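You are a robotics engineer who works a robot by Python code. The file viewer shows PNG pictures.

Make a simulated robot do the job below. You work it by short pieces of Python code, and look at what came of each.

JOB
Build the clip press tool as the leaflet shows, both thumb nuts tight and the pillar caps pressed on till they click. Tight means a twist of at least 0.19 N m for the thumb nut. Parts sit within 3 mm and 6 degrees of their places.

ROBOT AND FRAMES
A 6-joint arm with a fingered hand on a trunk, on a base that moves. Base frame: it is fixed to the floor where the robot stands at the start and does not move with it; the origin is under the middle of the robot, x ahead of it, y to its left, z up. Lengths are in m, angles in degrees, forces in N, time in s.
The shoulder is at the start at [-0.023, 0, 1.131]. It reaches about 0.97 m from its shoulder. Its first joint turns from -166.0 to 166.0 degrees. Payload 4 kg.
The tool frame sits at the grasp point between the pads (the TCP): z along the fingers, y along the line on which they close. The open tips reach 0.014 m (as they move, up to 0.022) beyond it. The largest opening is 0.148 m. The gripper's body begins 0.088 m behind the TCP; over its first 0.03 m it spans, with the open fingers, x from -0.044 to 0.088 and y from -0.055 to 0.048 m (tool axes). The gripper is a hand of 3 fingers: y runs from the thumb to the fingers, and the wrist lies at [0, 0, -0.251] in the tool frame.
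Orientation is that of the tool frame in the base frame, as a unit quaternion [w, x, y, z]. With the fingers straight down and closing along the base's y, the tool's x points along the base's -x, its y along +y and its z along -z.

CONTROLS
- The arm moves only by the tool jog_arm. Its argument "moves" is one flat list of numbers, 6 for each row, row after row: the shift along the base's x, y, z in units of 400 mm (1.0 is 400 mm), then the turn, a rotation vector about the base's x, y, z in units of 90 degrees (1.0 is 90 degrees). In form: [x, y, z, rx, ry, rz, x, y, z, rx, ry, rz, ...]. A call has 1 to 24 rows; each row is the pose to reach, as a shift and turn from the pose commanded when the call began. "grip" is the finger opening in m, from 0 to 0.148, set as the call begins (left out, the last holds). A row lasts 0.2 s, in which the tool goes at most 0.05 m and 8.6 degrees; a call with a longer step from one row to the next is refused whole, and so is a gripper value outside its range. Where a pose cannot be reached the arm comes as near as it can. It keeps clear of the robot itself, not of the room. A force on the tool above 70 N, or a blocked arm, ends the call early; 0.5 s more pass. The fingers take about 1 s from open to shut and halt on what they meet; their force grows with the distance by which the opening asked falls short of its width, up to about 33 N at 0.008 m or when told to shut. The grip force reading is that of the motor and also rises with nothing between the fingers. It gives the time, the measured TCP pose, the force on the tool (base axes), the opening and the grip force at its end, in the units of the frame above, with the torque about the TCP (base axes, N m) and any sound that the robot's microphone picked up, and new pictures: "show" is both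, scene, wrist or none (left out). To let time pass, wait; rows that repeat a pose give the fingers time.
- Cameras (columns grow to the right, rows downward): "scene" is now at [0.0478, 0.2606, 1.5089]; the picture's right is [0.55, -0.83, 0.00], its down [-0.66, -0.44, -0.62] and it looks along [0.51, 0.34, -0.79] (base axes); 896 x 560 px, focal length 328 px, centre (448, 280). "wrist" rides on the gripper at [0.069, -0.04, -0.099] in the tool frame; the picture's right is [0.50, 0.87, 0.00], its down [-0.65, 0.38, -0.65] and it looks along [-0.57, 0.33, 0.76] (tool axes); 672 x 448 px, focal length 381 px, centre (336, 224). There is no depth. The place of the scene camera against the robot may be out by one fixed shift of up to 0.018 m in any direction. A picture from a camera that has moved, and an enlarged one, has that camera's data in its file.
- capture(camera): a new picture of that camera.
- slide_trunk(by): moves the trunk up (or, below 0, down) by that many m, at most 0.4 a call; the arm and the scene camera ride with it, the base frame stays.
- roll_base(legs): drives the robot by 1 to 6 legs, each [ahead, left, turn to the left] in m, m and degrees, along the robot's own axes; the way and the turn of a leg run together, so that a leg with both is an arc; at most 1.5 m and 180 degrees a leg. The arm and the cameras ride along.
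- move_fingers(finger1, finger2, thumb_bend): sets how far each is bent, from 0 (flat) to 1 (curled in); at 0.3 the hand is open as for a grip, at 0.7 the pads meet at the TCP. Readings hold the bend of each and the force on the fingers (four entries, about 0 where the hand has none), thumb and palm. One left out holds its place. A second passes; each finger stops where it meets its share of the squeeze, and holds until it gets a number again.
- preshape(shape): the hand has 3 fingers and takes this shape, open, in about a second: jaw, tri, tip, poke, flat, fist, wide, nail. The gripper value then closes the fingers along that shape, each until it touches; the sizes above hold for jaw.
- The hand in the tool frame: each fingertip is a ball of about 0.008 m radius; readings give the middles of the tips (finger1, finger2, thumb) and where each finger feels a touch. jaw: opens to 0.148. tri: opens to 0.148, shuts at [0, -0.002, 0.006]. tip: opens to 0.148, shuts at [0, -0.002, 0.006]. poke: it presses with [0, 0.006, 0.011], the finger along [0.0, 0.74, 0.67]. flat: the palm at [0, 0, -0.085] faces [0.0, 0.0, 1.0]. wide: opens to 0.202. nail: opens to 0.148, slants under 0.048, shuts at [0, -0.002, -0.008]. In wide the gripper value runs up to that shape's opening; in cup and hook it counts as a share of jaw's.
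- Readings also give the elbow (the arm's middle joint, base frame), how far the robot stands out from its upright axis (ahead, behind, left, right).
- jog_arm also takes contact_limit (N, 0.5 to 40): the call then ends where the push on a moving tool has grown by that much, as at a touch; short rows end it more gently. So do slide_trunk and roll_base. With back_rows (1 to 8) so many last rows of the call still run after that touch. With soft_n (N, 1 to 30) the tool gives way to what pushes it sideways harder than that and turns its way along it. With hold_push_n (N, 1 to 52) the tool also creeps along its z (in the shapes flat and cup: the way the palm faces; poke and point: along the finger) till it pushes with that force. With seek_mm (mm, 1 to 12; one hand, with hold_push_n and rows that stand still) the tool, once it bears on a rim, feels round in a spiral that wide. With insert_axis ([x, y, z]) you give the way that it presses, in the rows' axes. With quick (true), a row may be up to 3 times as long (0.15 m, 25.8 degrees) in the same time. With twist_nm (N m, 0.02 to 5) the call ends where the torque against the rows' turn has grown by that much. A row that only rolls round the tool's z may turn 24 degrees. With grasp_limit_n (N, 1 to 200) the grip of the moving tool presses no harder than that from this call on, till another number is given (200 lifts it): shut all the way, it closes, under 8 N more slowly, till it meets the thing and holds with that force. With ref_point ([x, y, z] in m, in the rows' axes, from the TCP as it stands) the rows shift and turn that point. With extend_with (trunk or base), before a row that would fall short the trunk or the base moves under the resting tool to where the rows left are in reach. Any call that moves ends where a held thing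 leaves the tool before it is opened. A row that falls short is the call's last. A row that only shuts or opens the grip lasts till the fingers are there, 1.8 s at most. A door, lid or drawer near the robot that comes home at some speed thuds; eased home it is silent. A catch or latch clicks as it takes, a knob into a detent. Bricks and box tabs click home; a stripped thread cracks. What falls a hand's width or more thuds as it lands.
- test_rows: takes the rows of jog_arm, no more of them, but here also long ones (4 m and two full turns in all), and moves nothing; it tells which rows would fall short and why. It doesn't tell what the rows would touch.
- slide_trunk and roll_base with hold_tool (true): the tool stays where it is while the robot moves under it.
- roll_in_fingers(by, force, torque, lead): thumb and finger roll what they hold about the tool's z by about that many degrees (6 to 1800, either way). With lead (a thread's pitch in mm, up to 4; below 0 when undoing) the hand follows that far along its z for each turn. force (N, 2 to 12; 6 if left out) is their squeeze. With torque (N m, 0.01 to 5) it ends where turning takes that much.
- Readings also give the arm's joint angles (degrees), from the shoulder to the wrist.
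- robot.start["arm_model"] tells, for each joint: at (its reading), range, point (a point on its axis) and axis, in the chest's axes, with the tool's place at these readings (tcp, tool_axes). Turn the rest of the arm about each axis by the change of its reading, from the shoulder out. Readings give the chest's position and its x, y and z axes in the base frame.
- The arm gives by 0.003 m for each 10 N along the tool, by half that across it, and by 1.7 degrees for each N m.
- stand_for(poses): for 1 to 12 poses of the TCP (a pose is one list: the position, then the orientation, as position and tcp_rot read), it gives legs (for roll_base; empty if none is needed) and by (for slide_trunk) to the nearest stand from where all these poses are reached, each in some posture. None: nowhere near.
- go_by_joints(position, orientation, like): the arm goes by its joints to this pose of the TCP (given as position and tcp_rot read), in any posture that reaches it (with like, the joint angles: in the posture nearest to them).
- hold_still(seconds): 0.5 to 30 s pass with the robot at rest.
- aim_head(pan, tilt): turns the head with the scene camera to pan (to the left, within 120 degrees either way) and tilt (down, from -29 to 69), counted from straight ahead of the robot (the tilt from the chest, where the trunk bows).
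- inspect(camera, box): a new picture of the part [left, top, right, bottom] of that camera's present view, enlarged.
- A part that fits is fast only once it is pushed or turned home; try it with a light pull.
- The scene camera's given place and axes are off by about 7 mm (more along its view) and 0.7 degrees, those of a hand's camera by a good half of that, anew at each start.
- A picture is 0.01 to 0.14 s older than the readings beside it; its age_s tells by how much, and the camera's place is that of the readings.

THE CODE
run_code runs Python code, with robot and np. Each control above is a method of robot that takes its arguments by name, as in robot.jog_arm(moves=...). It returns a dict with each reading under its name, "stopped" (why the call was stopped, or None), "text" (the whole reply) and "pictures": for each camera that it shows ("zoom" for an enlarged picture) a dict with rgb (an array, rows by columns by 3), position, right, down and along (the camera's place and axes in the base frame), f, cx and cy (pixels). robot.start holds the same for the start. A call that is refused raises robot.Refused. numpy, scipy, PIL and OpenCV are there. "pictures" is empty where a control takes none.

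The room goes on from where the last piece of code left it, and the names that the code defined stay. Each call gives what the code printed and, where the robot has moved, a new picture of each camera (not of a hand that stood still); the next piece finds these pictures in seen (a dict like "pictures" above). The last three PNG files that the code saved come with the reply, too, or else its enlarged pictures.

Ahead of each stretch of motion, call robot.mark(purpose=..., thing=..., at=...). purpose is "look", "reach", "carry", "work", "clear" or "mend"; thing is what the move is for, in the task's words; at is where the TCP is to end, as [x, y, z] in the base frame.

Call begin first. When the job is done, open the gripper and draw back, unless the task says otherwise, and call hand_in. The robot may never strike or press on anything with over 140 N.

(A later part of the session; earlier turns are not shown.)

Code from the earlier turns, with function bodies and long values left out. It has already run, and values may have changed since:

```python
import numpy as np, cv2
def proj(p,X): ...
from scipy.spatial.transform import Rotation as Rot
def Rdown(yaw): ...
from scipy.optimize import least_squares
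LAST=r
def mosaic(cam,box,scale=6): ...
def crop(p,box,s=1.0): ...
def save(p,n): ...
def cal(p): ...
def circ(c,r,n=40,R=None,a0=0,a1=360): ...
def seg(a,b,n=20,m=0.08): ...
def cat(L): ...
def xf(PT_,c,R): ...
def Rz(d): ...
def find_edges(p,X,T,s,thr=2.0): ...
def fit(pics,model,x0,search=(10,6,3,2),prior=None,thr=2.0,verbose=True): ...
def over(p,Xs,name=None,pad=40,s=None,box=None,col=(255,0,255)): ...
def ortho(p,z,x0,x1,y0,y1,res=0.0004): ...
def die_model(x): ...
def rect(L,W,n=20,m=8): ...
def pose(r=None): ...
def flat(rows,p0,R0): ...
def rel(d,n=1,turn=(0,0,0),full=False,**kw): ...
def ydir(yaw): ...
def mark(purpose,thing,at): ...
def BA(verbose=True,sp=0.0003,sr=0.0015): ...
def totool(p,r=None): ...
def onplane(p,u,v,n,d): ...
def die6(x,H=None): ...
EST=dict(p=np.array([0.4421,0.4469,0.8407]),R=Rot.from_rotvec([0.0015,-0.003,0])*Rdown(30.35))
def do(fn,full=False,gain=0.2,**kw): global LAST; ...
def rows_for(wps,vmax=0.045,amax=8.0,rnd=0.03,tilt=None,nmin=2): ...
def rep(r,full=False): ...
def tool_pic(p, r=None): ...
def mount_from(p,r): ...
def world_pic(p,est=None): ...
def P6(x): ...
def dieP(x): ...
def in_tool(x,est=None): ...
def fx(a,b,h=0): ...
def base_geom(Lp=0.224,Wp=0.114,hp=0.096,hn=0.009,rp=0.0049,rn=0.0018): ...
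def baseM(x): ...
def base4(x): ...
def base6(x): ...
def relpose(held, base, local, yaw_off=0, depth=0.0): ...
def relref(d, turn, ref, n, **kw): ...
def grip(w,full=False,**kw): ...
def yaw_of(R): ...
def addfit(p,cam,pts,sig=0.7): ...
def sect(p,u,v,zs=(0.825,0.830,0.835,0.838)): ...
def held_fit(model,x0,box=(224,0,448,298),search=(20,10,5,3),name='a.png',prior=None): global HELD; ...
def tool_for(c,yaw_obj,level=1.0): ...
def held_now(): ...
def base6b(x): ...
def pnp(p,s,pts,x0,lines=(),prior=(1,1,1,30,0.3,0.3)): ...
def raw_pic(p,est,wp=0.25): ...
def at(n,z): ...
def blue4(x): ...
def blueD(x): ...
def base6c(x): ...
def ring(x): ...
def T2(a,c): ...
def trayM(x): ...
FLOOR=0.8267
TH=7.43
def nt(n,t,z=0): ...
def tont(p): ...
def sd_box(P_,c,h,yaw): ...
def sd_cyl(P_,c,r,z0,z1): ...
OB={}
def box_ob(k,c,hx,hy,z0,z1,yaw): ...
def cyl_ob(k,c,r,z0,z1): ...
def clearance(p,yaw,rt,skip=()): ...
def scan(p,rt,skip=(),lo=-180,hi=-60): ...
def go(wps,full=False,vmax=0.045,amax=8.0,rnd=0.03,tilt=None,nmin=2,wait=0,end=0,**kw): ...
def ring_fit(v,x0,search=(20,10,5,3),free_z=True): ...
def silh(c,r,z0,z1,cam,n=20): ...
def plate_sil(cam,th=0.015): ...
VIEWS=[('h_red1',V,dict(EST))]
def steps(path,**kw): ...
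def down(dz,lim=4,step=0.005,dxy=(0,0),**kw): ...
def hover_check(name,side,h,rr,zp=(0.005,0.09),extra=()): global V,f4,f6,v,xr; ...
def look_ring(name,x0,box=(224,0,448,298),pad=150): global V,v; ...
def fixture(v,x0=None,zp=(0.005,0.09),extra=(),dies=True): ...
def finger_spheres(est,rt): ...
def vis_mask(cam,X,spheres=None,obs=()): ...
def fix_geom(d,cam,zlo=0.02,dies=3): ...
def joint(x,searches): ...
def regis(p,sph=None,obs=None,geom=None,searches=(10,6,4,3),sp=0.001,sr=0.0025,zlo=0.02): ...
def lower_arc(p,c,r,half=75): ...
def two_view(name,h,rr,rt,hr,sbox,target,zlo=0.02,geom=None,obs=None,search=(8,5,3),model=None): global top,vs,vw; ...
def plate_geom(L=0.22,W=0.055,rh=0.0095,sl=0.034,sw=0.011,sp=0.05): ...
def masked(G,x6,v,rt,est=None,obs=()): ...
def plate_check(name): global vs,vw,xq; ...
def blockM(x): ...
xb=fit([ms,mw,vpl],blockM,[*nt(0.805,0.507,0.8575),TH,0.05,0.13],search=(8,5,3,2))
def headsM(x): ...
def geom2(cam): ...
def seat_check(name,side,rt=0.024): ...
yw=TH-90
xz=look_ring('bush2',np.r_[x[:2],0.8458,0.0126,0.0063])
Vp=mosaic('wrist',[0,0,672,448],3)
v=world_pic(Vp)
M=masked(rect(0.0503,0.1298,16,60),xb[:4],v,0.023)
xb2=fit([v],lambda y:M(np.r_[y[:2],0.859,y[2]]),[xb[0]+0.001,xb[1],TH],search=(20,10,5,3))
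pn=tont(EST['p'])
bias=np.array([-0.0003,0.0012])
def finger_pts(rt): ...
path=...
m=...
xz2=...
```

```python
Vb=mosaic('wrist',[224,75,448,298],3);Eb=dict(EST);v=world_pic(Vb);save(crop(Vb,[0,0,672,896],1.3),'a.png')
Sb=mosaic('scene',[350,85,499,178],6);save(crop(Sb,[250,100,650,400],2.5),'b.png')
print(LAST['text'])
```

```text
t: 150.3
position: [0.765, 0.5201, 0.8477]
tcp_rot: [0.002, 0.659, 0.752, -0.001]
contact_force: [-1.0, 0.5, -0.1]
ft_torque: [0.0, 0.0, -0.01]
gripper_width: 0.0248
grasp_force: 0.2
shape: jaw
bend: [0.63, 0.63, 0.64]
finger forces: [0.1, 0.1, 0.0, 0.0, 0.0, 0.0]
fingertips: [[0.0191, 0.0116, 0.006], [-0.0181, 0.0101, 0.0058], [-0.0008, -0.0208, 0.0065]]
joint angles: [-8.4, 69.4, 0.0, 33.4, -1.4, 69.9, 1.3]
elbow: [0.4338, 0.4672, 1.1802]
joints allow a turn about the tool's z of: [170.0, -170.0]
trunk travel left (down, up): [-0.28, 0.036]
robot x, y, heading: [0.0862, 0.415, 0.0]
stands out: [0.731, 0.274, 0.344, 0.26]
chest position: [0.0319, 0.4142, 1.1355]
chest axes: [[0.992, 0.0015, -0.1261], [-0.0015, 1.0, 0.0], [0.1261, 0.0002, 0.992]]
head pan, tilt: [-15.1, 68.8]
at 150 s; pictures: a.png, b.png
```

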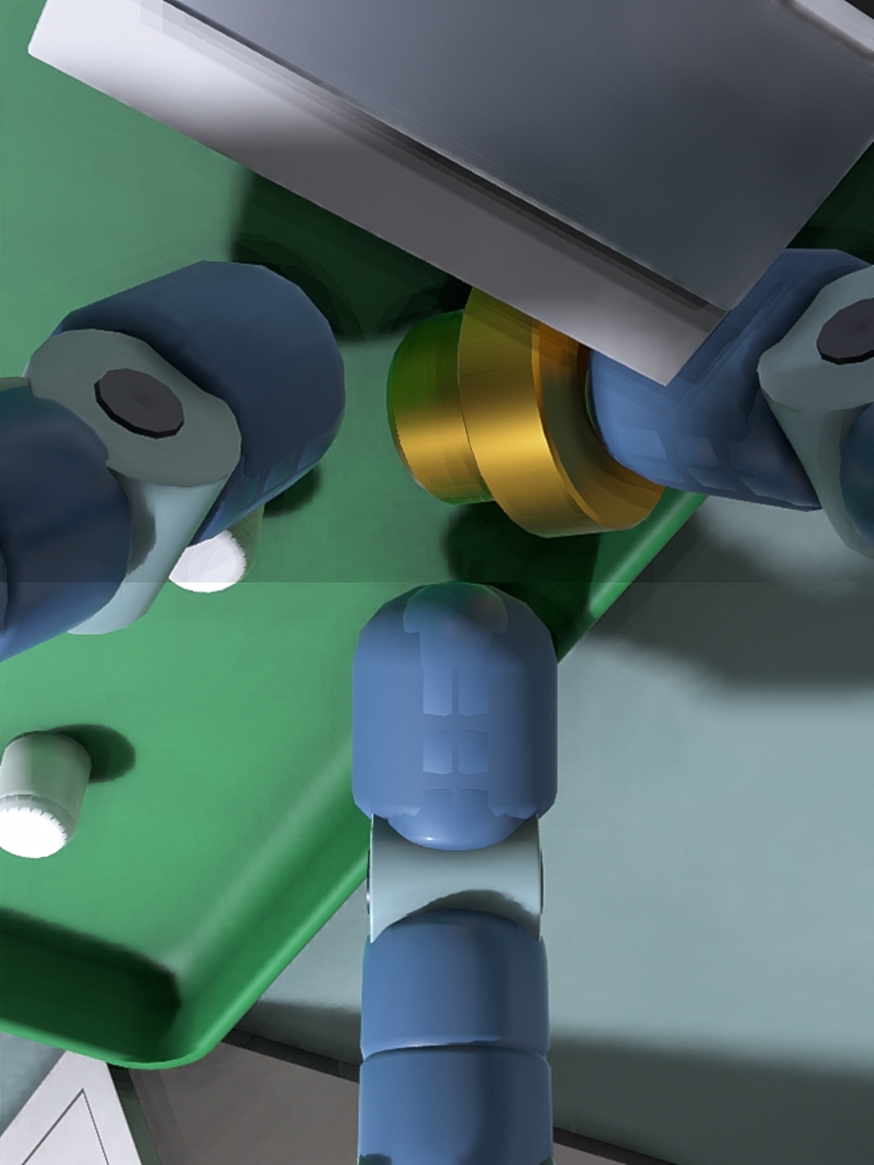

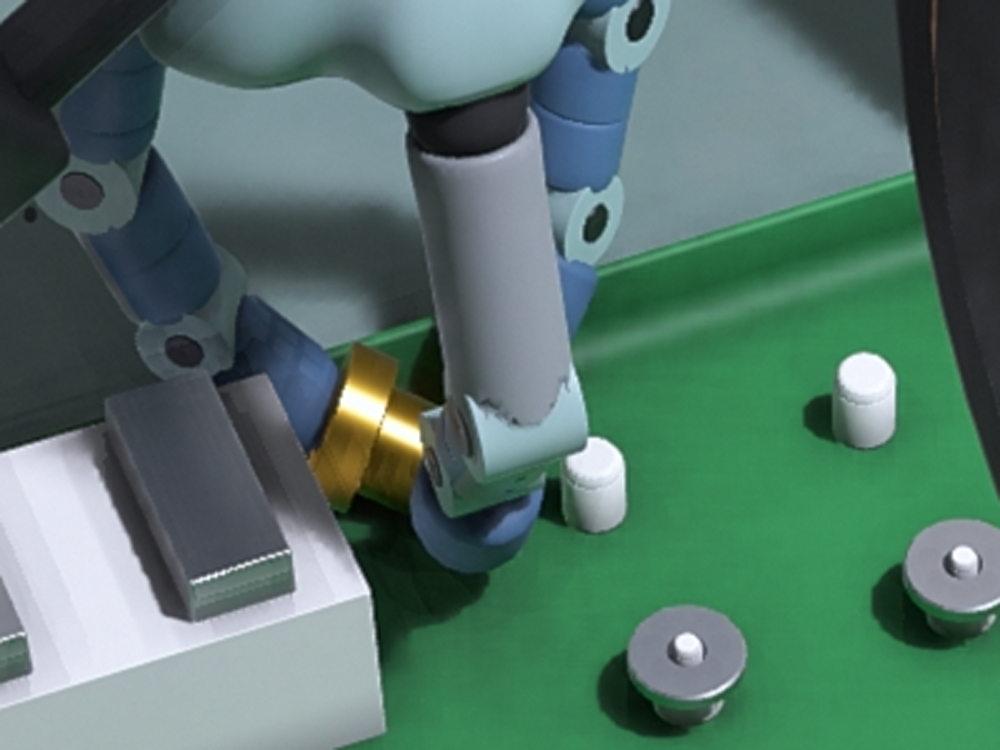

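```python
def bushR(x): return Rz(x[3])*Rot.from_euler('y',x[4],degrees=True)   # x: flange-top centre, heading of axis, tilt from vertical
def bush_circles(x,n=120):
    R=bushR(x);a=R.apply([0,0,1]);c=np.asarray(x[:3])
    return [circ(c-a*s,r_,n,R)[0] for s,r_ in((0.0004,0.013),(0.008,0.013),(0.0185,0.0087),(0,0.0063))]
def bush_fit(pics_pts,x0,floor=False):
    def res(x):
        C_=bush_circles(x,400);o=[]
        for p,pts in pics_pts:
            for k,L in pts.items():
                uv=proj(p,C_[k])
                for q in L:
                    d=np.linalg.norm(uv-q,axis=1);i=d.argmin();t=uv[(i+1)%400]-uv[i-1];t/=np.linalg.norm(t);w=np.array(q)-uv[i];o.append(t[0]*w[1]-t[1]*w[0])
        if floor: o.append((min(c[:,2].min() for c in C_)-FLOOR)/0.0003)
        return np.array(o)
    s=least_squares(res,x0,x_scale=[.001]*3+[2,2],diff_step=1e-4);print('res',np.round(s.fun,1));return s.x
q=crop(v,[0,0,672,896],1.3);q.pop('_sm',None)
pts={0:[(531,340),(533,380),(543,430),(560,480),(585,513),(610,529),(640,520),(662,490)],1:[(471,290),(460,340),(458,380),(466,430),(482,480),(510,520),(545,537)],2:[(388,400),(395,440),(410,475),(440,500),(400,345),(425,320)]}
x0=np.r_[EST['p']+Rdown(yw).apply([0.012,0.005,0.007]),67,65]
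xb_=bush_fit([(q,pts)],x0,floor=True);print(xb_,'tool',EST['R'].inv().apply(xb_[:3]-EST['p']),'axis tool',EST['R'].inv().apply(bushR(xb_).apply([0,0,1])))
print([round(c[:,2].min(),4) for c in bush_circles(xb_)])
over(q,bush_circles(xb_,60),'a.png',pad=100);over(cal(Sb),bush_circles(xb_,60),'b.png',pad=60);
```

```text
res [ 2.3  1.5  0.4  2.   0.2 -0.1 -3.6 -2.2 -0.8 -2.5 -1.5 -2.3 -0.7 -0.6 -0.4 -0.2 -0.4  0.7  0.5 -2.6 -0.8 -5.4]
[ 0.7703  0.5367  0.8402 65.     67.3553] tool [0.0159 0.0072 0.0078] axis tool [ 0.7778  0.496  -0.386 ]
[np.float64(0.8281), np.float64(0.8252), np.float64(0.8251), np.float64(0.8344)]
at 150 s; pictures: a.png, b.png
```

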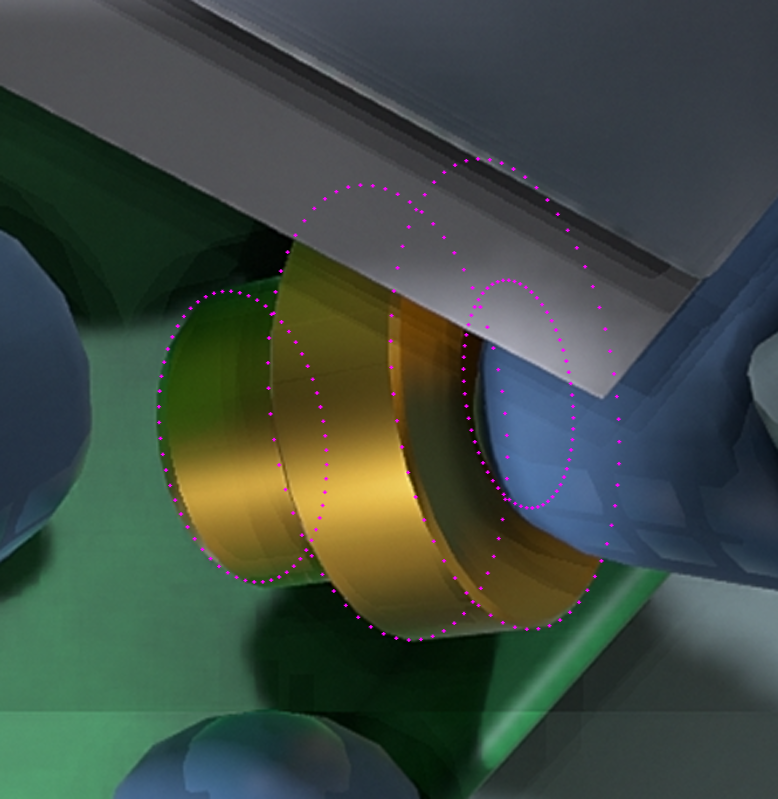

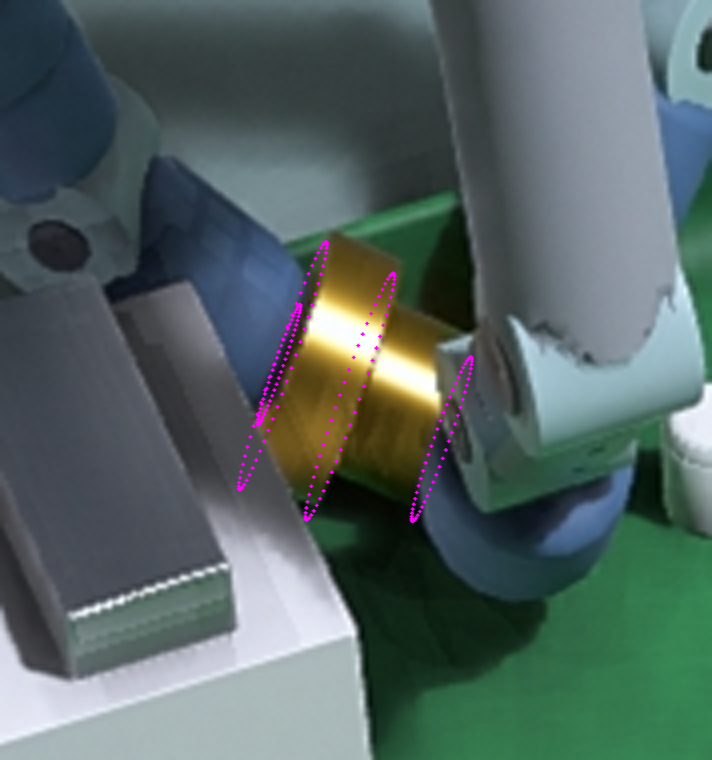

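```python
mark('mend','tipped guide bush',EST['p'])
r=do(robot.move_fingers,True,finger1=0.68)
Vb=mosaic('wrist',[224,75,448,298],3);v=world_pic(Vb);q=crop(v,[0,0,672,896],1.3);save(q,'a.png')
Sb=mosaic('scene',[350,85,499,178],6);save(crop(Sb,[250,100,650,400],2.5),'b.png')
```

```text
t 151.5 p [0.765  0.5202 0.8478] yaw -82.46 zax [ 0.0017 -0.0041] F [0.2, -0.3, 0.6] T [0.0, 0.0, 0.0] w 0.0167 g 0.5 stop None
    {'mean force': [-0.02, 0.06, 0.15]}
    tips [[0.0133, 0.0082, 0.0067], [-0.0181, 0.0101, 0.0058], [-0.0008, -0.0208, 0.0065]] ff [0.1, 0.1, 0.2, 0.0, 0.1, 0.0] bend [0.65, 0.63, 0.64] J [-8.4, 69.5, 0.0, 33.3, -1.4, 69.9, 1.3]
at 152 s; pictures: scene, wrist, a.png, b.png
```

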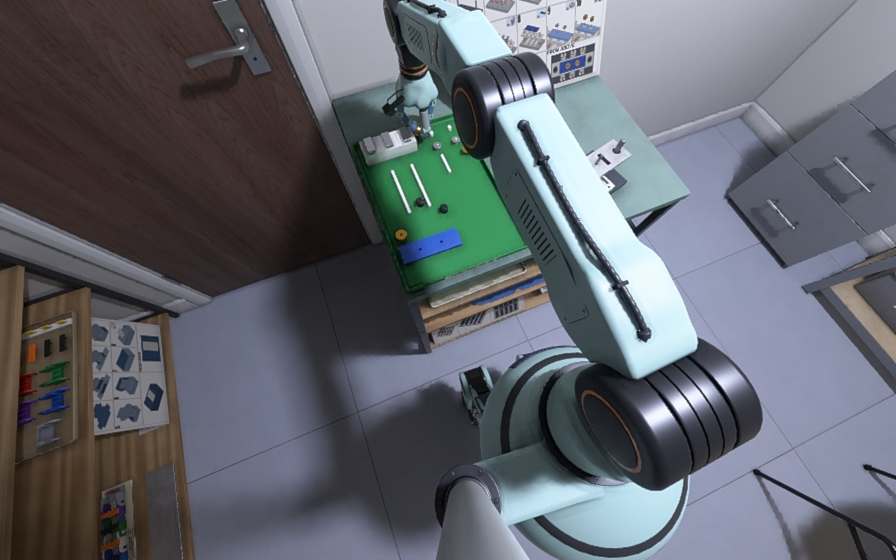

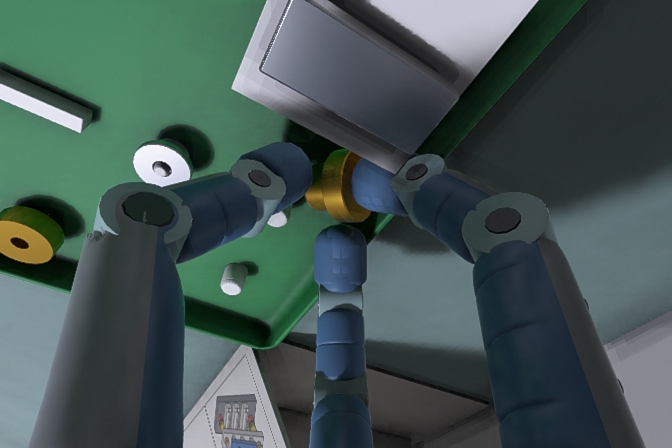

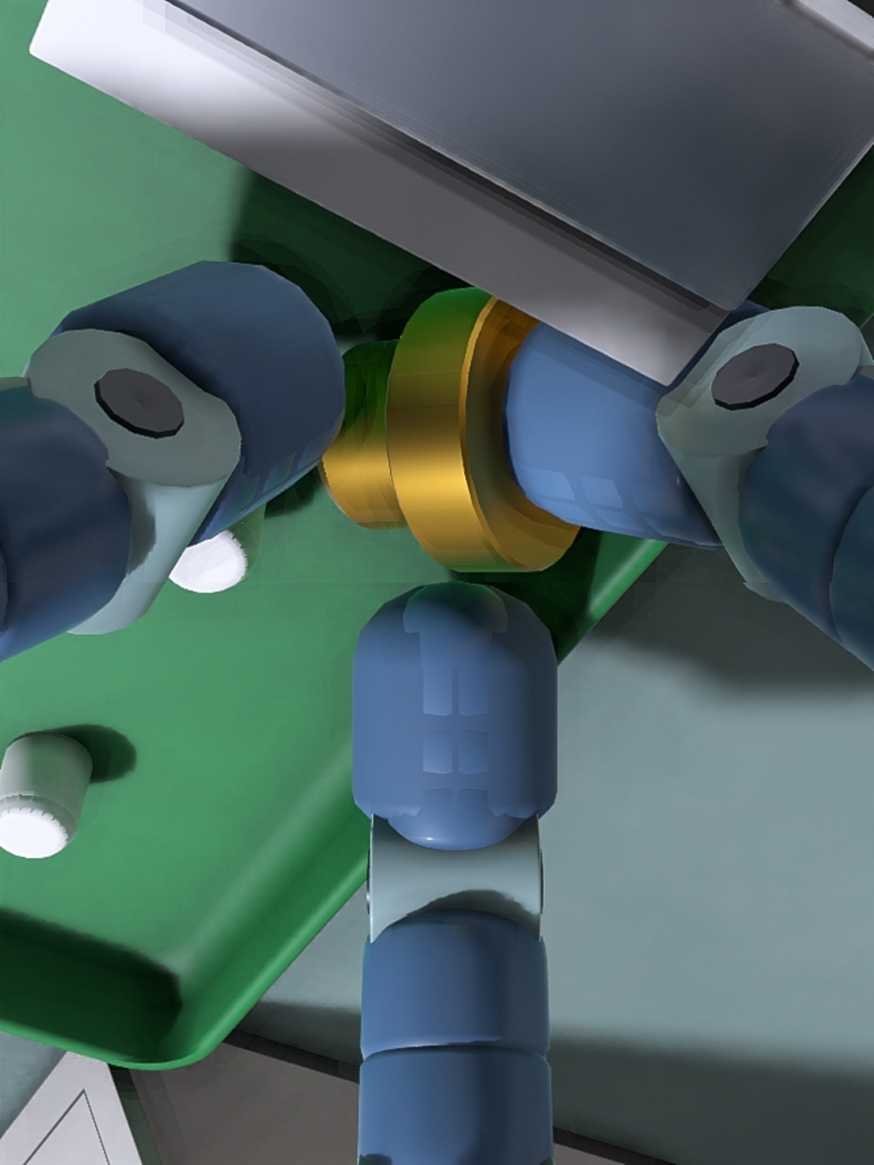

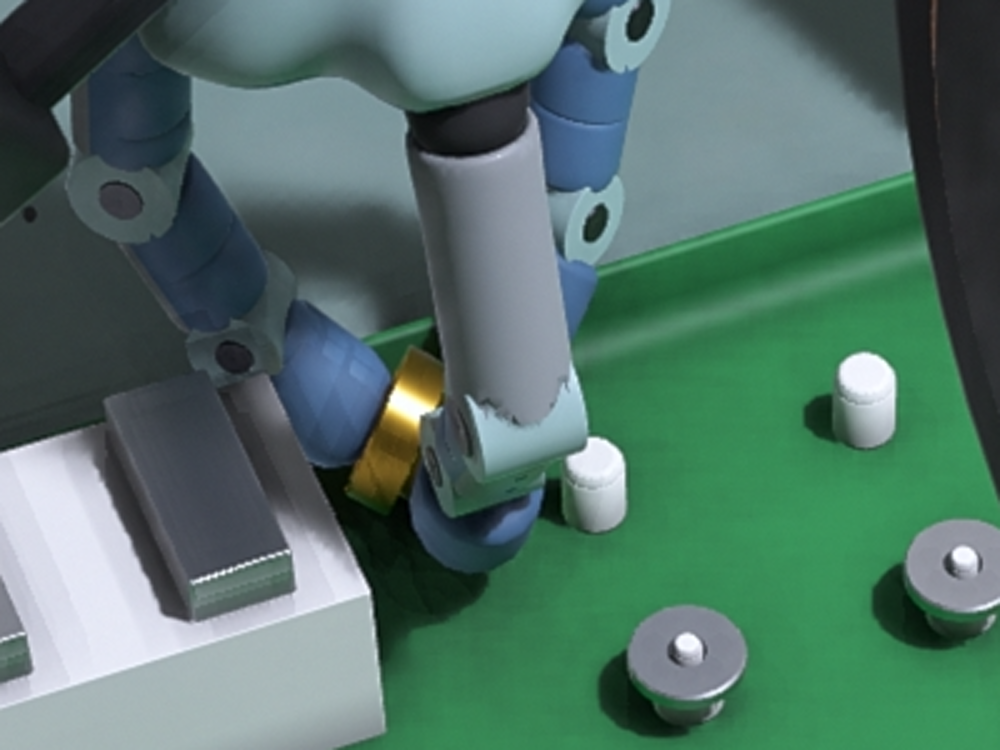

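```python
q.pop('_sm',None)
pts={0:[(497,297),(470,340),(460,400),(464,460),(480,520),(510,563),(545,568),(578,528)],1:[(455,289),(415,312),(392,370),(388,430),(398,490),(420,545),(445,568)],2:[(322,465),(335,500),(360,524),(345,352)]}
xb_=bush_fit([(q,pts)],xb_+[-0.003,-0.007,0,8,0],floor=False);ct=EST['R'].inv().apply(xb_[:3]-EST['p']);at_=EST['R'].inv().apply(bushR(xb_).apply([0,0,1]));print(xb_,'tool',ct,'axis tool',at_)
print([round(c[:,2].min(),4) for c in bush_circles(xb_)])
def in_bush(t,ct,at_):
    d=np.array(t)-(ct-[0.0012,-0.0003,0]);s=d@at_;return round((0.019+s)*1000,1),round(np.linalg.norm(d-s*at_)*1000,1)
for rr in(0.0208,0.018,0.016): print(rr,'f2 (s,radial)',in_bush([-0.866*rr,0.5*rr,0.006],ct,at_),'thumb',in_bush([0,-rr,0.006],ct,at_))
print('f1',in_bush([0.0133,0.0082,0.0067],ct,at_))
over(q,bush_circles(xb_,60),'a.png',pad=100);
```

```text
res [-0.8  2.4  1.8  0.3  0.3  0.9  0.1 -1.1  1.9  0.2 -1.1 -2.1 -3.2  0.3  1.9 -0.9 -0.   1.1  0.3]
[ 0.7685  0.5284  0.8393 59.0169 66.7462] tool [0.0079 0.0043 0.0087] axis tool [ 0.7186  0.5718 -0.3957]
[np.float64(0.8272), np.float64(0.8242), np.float64(0.824), np.float64(0.8335)]
0.0208 f2 (s,radial) (np.float64(5.6), np.float64(21.7)) thumb (np.float64(0.7), np.float64(19.1))
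0.018 f2 (s,radial) (np.float64(6.5), np.float64(19.2)) thumb (np.float64(2.3), np.float64(16.9))
0.016 f2 (s,radial) (np.float64(7.2), np.float64(17.4)) thumb (np.float64(3.4), np.float64(15.4))
f1 (np.float64(26.6), np.float64(1.7))
at 152 s; pictures: a.png
```

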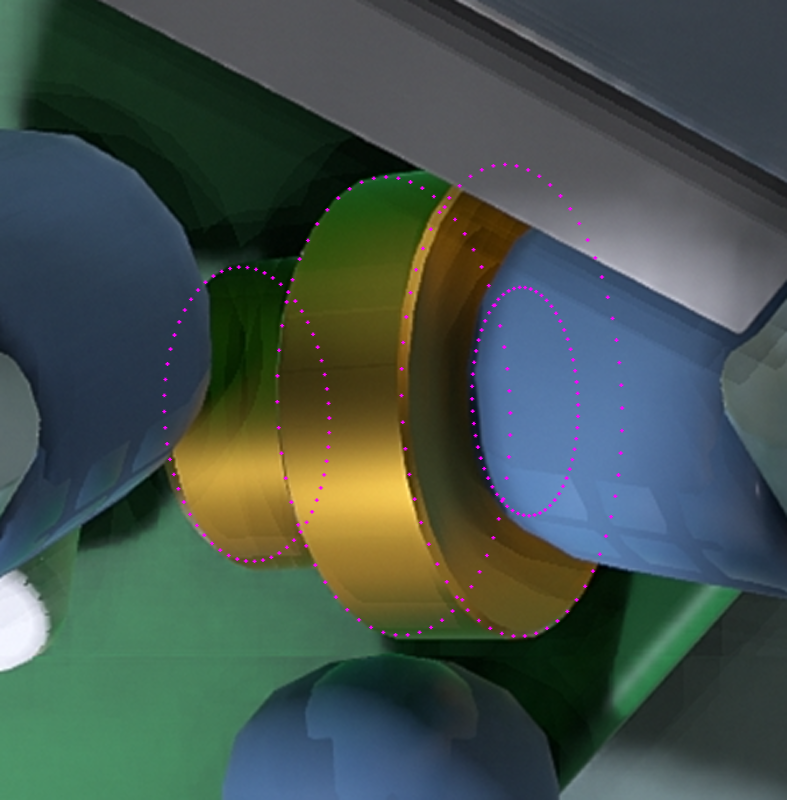

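```python
import inspect as _insp
print(EST['p'], yaw_of(EST['R']))
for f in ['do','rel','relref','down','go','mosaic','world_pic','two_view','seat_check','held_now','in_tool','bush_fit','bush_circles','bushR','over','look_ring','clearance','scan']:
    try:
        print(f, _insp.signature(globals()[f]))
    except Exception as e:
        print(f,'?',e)
print({k:(v if k not in('text','pictures') else '...') for k,v in LAST.items()})
V=mosaic('wrist',[0,0,672,448],3)
print(type(V), V.keys() if isinstance(V,dict) else None)
save(V['rgb'],'w.png') if isinstance(V,dict) else None
```

```text
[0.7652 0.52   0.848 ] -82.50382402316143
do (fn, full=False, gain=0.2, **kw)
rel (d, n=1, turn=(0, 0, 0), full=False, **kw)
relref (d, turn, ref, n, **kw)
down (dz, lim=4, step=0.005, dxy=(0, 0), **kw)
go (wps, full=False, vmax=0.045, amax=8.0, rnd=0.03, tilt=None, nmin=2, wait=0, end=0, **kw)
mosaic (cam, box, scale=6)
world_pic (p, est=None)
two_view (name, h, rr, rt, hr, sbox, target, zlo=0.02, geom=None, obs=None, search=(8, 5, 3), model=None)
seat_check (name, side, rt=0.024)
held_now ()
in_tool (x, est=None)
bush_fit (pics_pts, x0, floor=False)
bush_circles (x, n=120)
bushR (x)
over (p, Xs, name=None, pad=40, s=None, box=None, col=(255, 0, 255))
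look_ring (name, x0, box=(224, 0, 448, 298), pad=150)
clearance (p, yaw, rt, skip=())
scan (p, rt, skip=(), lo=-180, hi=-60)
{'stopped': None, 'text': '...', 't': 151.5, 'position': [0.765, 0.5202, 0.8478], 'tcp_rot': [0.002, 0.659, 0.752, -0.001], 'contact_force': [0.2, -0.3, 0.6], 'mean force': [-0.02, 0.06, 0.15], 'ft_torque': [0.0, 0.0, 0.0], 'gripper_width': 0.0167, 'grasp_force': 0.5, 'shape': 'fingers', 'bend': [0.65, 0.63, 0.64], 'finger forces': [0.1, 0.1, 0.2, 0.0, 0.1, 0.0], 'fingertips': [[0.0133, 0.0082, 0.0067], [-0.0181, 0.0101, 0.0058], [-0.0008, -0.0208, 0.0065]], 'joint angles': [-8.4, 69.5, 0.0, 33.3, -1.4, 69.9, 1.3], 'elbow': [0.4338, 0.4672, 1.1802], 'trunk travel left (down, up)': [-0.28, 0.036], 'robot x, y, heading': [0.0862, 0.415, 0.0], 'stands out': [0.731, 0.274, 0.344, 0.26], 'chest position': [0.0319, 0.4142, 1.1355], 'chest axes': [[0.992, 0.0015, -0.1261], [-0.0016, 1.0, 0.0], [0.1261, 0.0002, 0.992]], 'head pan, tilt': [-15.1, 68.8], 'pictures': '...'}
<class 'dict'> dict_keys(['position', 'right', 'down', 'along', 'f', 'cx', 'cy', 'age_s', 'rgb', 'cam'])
at 152 s; pictures: none, as the robot has not moved
```

View /tmp/w.png

```text
The path /tmp/w.png does not exist. Please provide a valid path.
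```

```python
import os
print(os.getcwd())
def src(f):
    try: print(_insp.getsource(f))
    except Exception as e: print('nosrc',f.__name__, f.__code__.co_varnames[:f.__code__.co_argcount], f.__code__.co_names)
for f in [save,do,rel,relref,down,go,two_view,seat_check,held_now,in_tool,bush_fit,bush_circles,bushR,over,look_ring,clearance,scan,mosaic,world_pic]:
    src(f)
```

```text
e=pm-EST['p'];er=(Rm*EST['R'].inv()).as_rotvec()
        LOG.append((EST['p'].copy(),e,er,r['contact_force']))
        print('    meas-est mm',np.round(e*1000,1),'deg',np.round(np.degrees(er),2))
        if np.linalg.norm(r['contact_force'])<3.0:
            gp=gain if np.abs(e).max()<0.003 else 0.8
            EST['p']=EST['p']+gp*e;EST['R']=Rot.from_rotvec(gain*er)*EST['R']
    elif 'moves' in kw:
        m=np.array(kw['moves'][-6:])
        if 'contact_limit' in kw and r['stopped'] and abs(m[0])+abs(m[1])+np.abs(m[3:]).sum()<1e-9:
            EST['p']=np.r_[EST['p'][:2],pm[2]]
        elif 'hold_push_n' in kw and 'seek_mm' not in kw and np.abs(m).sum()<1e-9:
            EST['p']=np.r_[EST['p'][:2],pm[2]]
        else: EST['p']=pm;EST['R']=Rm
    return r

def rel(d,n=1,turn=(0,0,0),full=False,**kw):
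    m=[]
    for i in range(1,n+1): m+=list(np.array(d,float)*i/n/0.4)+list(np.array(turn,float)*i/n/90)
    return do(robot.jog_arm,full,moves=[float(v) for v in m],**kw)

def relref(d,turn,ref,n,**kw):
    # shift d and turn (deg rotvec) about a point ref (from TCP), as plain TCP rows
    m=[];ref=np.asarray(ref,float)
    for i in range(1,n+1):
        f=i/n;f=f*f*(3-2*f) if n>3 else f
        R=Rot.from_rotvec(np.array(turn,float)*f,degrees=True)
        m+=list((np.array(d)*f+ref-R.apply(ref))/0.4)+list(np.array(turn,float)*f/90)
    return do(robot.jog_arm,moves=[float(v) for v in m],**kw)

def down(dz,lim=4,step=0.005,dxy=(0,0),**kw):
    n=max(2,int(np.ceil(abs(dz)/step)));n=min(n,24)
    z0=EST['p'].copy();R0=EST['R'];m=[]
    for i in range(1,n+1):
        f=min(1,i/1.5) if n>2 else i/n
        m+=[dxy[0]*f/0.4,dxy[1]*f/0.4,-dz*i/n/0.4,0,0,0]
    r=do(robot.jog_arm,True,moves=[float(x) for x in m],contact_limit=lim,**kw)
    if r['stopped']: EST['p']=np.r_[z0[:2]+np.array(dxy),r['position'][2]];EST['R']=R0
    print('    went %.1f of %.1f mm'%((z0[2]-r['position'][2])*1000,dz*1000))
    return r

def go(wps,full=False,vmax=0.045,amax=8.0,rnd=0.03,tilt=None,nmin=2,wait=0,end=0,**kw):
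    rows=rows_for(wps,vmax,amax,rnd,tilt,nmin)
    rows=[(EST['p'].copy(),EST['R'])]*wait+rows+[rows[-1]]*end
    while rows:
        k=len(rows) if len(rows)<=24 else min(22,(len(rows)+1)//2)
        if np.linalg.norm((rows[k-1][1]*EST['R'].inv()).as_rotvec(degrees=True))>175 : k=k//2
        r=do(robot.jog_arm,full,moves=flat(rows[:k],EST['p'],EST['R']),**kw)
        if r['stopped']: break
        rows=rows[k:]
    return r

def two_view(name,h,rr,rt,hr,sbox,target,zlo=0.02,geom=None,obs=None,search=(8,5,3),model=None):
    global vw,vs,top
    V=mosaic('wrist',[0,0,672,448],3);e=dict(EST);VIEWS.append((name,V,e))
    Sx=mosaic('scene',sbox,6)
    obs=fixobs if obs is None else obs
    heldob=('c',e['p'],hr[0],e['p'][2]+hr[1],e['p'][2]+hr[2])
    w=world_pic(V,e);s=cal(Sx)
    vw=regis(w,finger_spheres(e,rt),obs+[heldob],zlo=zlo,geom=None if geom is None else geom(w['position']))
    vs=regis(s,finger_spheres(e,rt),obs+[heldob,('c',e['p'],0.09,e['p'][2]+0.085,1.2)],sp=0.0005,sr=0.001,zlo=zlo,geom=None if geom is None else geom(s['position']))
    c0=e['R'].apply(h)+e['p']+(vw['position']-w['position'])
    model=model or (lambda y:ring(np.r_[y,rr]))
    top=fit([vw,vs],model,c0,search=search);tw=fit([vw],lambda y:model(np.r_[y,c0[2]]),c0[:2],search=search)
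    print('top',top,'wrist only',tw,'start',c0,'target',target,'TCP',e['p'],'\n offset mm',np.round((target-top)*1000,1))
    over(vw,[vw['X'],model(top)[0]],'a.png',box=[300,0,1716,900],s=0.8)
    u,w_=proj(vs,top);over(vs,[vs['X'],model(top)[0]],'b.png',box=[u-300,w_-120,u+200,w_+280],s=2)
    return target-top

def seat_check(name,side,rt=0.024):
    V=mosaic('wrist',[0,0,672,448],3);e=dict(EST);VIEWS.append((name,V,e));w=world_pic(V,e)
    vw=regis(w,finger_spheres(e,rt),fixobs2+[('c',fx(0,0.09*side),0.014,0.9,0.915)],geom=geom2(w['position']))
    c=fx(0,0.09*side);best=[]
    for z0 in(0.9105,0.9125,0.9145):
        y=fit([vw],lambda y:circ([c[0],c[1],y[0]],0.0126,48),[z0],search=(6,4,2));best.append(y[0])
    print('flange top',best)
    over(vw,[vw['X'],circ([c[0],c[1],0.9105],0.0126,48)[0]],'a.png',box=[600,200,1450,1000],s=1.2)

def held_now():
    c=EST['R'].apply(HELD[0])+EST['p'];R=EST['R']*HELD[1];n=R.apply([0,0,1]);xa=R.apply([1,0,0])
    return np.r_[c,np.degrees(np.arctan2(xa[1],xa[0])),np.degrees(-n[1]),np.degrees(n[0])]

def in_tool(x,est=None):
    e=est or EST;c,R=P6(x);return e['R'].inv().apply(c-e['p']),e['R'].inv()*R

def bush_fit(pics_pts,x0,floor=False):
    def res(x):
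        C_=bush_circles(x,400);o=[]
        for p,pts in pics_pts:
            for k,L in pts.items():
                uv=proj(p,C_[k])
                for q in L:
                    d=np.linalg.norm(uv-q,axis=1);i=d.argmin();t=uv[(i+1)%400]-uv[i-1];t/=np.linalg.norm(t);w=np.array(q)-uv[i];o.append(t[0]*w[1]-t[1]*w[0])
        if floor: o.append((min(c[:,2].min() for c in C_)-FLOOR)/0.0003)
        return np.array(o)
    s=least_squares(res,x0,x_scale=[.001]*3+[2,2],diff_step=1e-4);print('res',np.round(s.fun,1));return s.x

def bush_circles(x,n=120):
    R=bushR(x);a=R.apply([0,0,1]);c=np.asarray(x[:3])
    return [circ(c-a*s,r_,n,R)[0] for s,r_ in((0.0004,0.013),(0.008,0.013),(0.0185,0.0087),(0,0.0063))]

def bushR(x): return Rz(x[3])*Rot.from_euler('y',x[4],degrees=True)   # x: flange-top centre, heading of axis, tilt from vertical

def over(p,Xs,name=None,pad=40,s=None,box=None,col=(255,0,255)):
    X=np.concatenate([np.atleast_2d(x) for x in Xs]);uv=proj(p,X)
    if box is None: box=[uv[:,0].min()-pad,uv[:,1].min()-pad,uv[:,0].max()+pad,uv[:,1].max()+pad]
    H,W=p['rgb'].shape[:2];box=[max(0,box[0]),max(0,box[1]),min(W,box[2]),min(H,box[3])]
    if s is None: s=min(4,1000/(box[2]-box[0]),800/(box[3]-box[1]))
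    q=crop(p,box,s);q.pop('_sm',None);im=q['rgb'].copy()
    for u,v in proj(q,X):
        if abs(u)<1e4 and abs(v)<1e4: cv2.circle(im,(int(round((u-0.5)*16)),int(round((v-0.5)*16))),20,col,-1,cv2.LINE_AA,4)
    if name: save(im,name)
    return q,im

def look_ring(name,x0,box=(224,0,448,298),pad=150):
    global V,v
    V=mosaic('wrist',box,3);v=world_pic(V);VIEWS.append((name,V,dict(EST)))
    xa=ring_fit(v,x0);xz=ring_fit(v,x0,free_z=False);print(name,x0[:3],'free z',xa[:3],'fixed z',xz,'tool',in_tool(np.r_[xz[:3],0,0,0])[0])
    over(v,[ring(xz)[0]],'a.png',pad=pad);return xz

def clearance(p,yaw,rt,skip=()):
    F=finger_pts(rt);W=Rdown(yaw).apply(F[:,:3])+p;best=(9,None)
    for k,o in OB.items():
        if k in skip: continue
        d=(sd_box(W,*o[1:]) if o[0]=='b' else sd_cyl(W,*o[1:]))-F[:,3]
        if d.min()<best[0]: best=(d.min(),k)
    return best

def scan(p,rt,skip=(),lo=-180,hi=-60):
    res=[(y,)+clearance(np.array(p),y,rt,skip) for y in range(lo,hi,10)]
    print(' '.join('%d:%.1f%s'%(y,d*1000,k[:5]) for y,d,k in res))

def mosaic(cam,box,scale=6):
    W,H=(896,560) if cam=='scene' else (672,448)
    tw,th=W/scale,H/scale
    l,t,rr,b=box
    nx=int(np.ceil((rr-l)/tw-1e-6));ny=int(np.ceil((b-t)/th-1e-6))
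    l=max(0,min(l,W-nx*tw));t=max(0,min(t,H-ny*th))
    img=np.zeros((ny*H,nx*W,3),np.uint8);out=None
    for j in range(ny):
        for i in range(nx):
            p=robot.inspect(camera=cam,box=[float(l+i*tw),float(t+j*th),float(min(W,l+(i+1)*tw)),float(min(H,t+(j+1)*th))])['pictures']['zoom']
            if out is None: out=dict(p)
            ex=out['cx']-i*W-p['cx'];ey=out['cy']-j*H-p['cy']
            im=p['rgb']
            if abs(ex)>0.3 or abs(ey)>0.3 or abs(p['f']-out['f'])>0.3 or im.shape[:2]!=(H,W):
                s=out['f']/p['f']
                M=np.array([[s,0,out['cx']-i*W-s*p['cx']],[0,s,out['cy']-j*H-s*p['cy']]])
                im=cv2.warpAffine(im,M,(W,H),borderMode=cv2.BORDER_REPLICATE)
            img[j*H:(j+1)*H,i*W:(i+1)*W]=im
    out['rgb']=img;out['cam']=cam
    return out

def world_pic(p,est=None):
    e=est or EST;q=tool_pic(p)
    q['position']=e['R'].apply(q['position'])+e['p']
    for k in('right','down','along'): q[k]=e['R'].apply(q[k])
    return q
at 152 s; pictures: none, as the robot has not moved
```

```python
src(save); print(os.getcwd())
w=world_pic(V)
over(w,bush_circles(xb_),'a.png',box=[300,0,1716,1100],s=0.8)
save(V['rgb'][0:1100,300:1716],'b.png')
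print(xb_)
```

```text
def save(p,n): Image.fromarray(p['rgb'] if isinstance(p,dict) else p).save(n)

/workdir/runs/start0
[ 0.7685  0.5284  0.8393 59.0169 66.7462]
at 152 s; pictures: a.png, b.png
```

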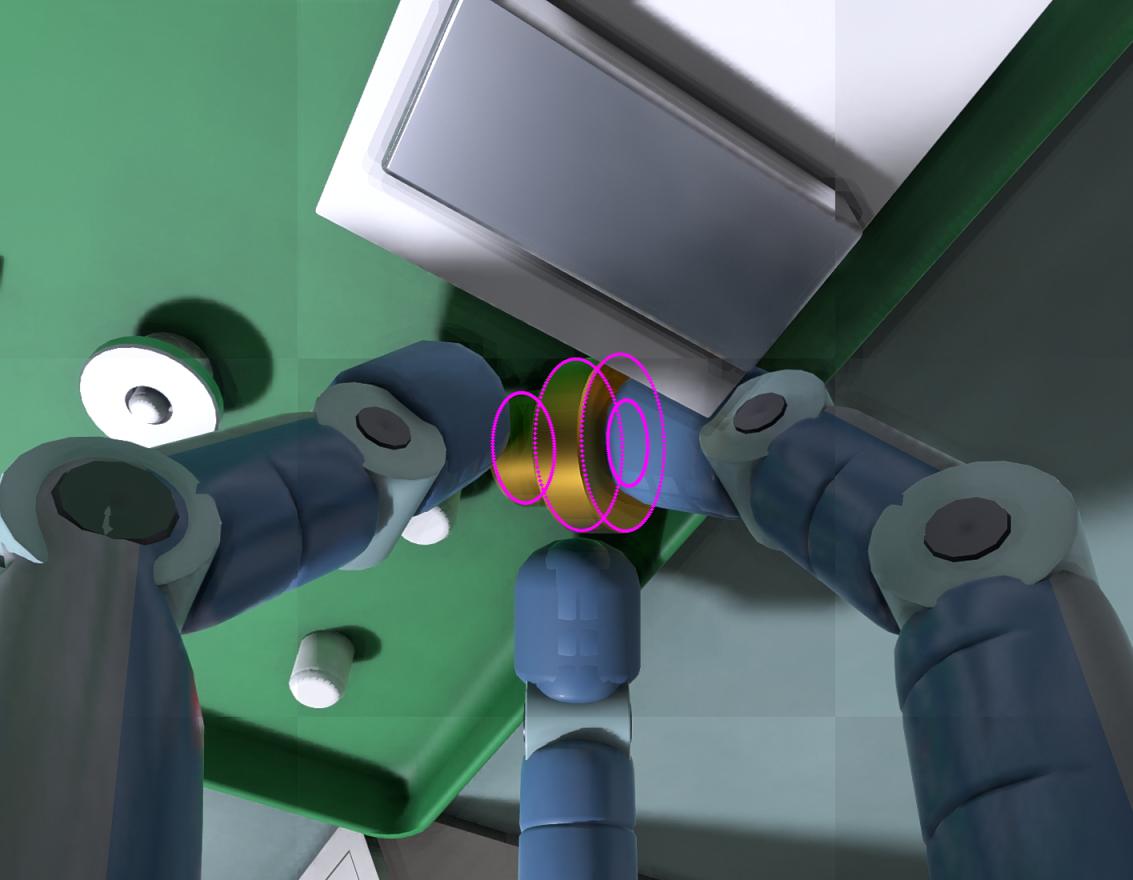

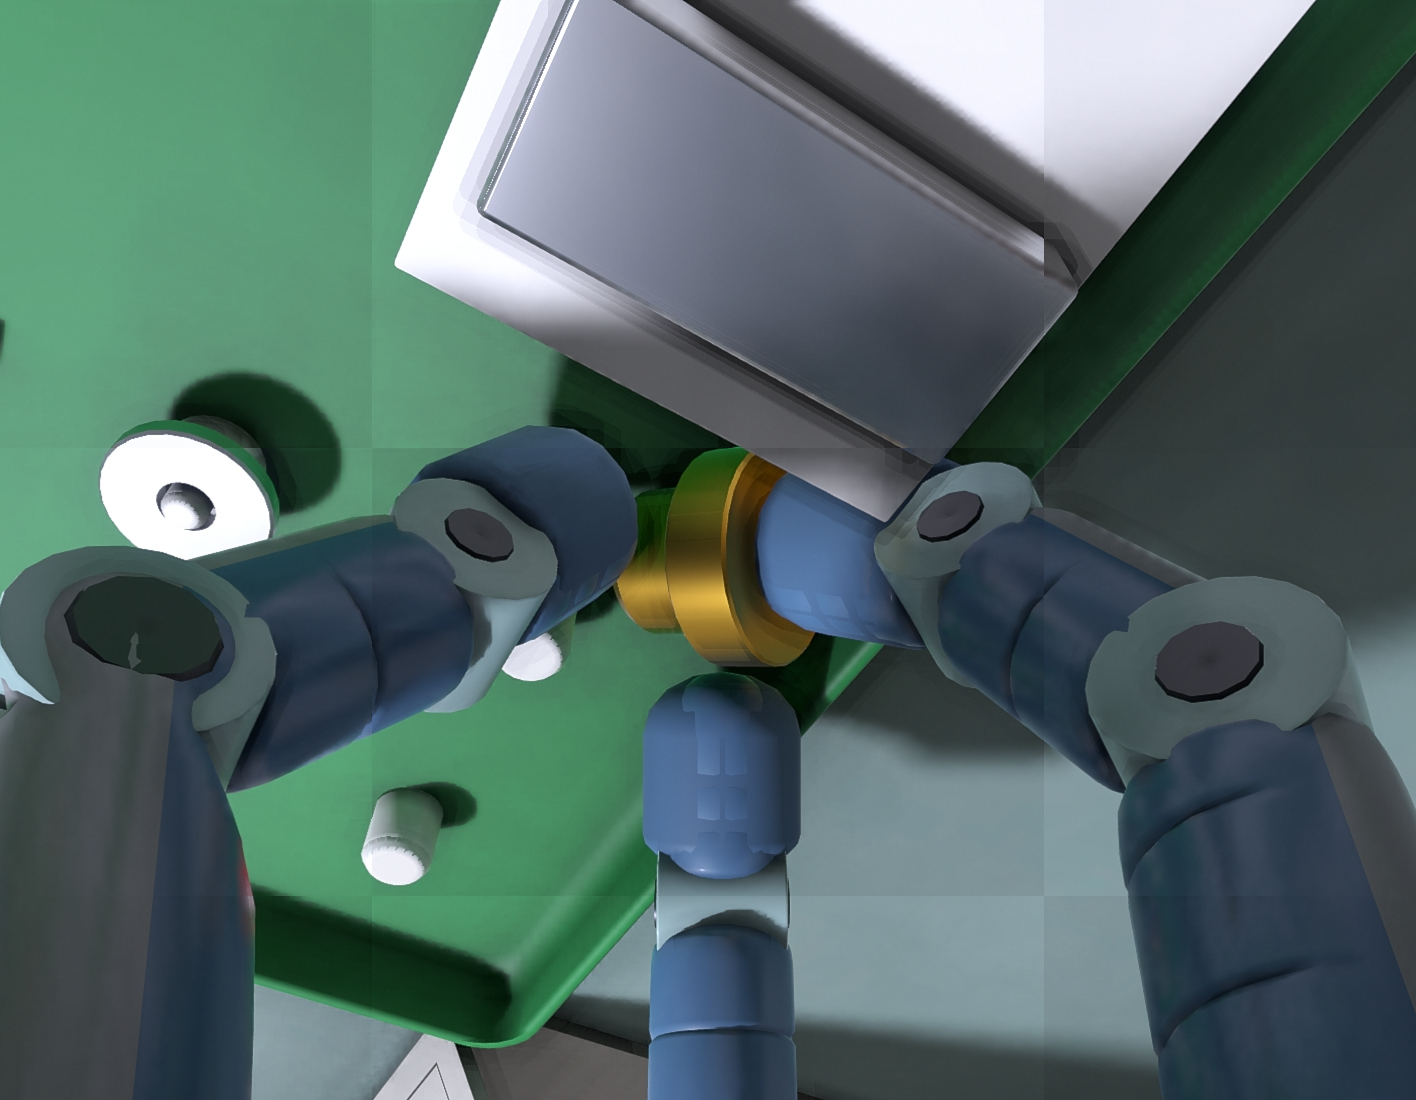

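```python
mark('mend','tipped brass bush',EST['p'])
r=robot.move_fingers(finger1=0.69,finger2=0.69,thumb_bend=0.69)
print(r['text'])
V=mosaic('wrist',[0,0,672,448],3);w=world_pic(V);VIEWS.append(('b2close',V,dict(EST)))
save(V['rgb'][200:900,600:1450],'b.png')
```

```text
t: 153.2
position: [0.7649, 0.5201, 0.8482]
tcp_rot: [0.002, 0.659, 0.752, -0.001]
contact_force: [-0.4, -0.1, 0.7]
mean force: [-0.46, -0.14, 0.4]
ft_torque: [0.01, -0.03, 0.01]
gripper_width: 0.0077
grasp_force: 5.4
shape: fingers
bend: [0.67, 0.64, 0.68]
finger forces: [3.8, 1.1, 0.0, 0.0, 4.4, 0.0]
fingertips: [[0.0095, 0.0056, 0.0062], [-0.0147, 0.0086, 0.008], [0.0002, -0.0135, 0.0079]]
touch: [[0.0074, 0.0016, 0.0077], [-0.0092, 0.0074, 0.0097], [0.0018, -0.0088, 0.0077]]
joint angles: [-8.4, 69.4, 0.0, 33.3, -1.4, 69.9, 1.3]
elbow: [0.4338, 0.4672, 1.1802]
trunk travel left (down, up): [-0.28, 0.036]
robot x, y, heading: [0.0862, 0.415, 0.0]
stands out: [0.731, 0.274, 0.344, 0.26]
chest position: [0.0318, 0.4142, 1.1355]
chest axes: [[0.992, 0.0015, -0.126], [-0.0015, 1.0, 0.0], [0.126, 0.0002, 0.992]]
head pan, tilt: [-15.1, 68.8]
at 153 s; pictures: scene, wrist, b.png
```

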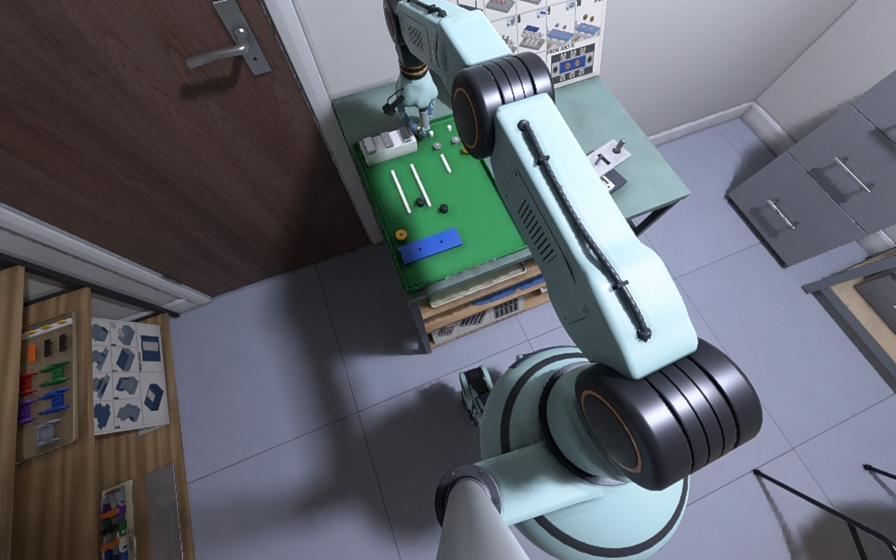

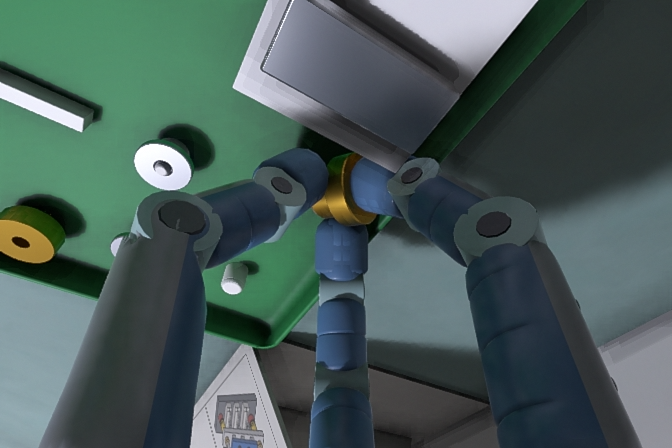

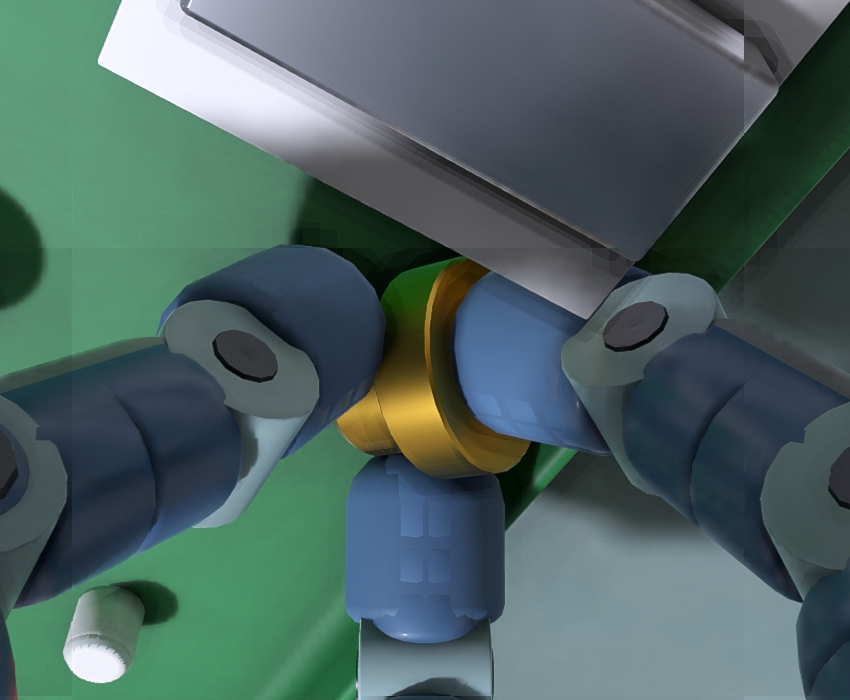

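```python
r=rel([0,0,0.04],n=5,full=True)
print(r['finger forces'],r.get('touch'),r['fingertips'],r['bend'])
V=mosaic('wrist',[0,0,672,448],3);w=world_pic(V);VIEWS.append(('b2lift',V,dict(EST)))
save(cv2.resize(V['rgb'][400:760,840:1240],None,fx=2.5,fy=2.5,interpolation=cv2.INTER_CUBIC),'b.png')
```

```text
t 154.6 p [0.7651 0.5182 0.8871] yaw -82.46 zax [ 0.0017 -0.0041] F [1.1, -0.9, -0.9] T [0.02, -0.02, 0.01] w 0.0069 g 6.1 stop None
    {'touch': [[0.0077, 0.0029, 0.0082], [-0.0092, 0.0057, 0.01], [0.0017, -0.0075, 0.0075]]}
    tips [[0.011, 0.0067, 0.0069], [-0.0144, 0.0102, 0.0092], [0.0001, -0.0115, 0.0071]] ff [5.1, 1.8, 0.0, 0.1, 5.8, 0.0] bend [0.67, 0.64, 0.69] J [-8.5, 65.9, 0.0, 34.1, -1.4, 72.7, 1.3]
    meas-est mm [-0.1 -1.8 -0.9] deg [-0.15 -0.06  0.05]
[5.1, 1.8, 0.0, 0.1, 5.8, 0.0] [[0.0077, 0.0029, 0.0082], [-0.0092, 0.0057, 0.01], [0.0017, -0.0075, 0.0075]] [[0.011, 0.0067, 0.0069], [-0.0144, 0.0102, 0.0092], [0.0001, -0.0115, 0.0071]] [0.67, 0.64, 0.69]
at 155 s; pictures: scene, wrist, b.png
```

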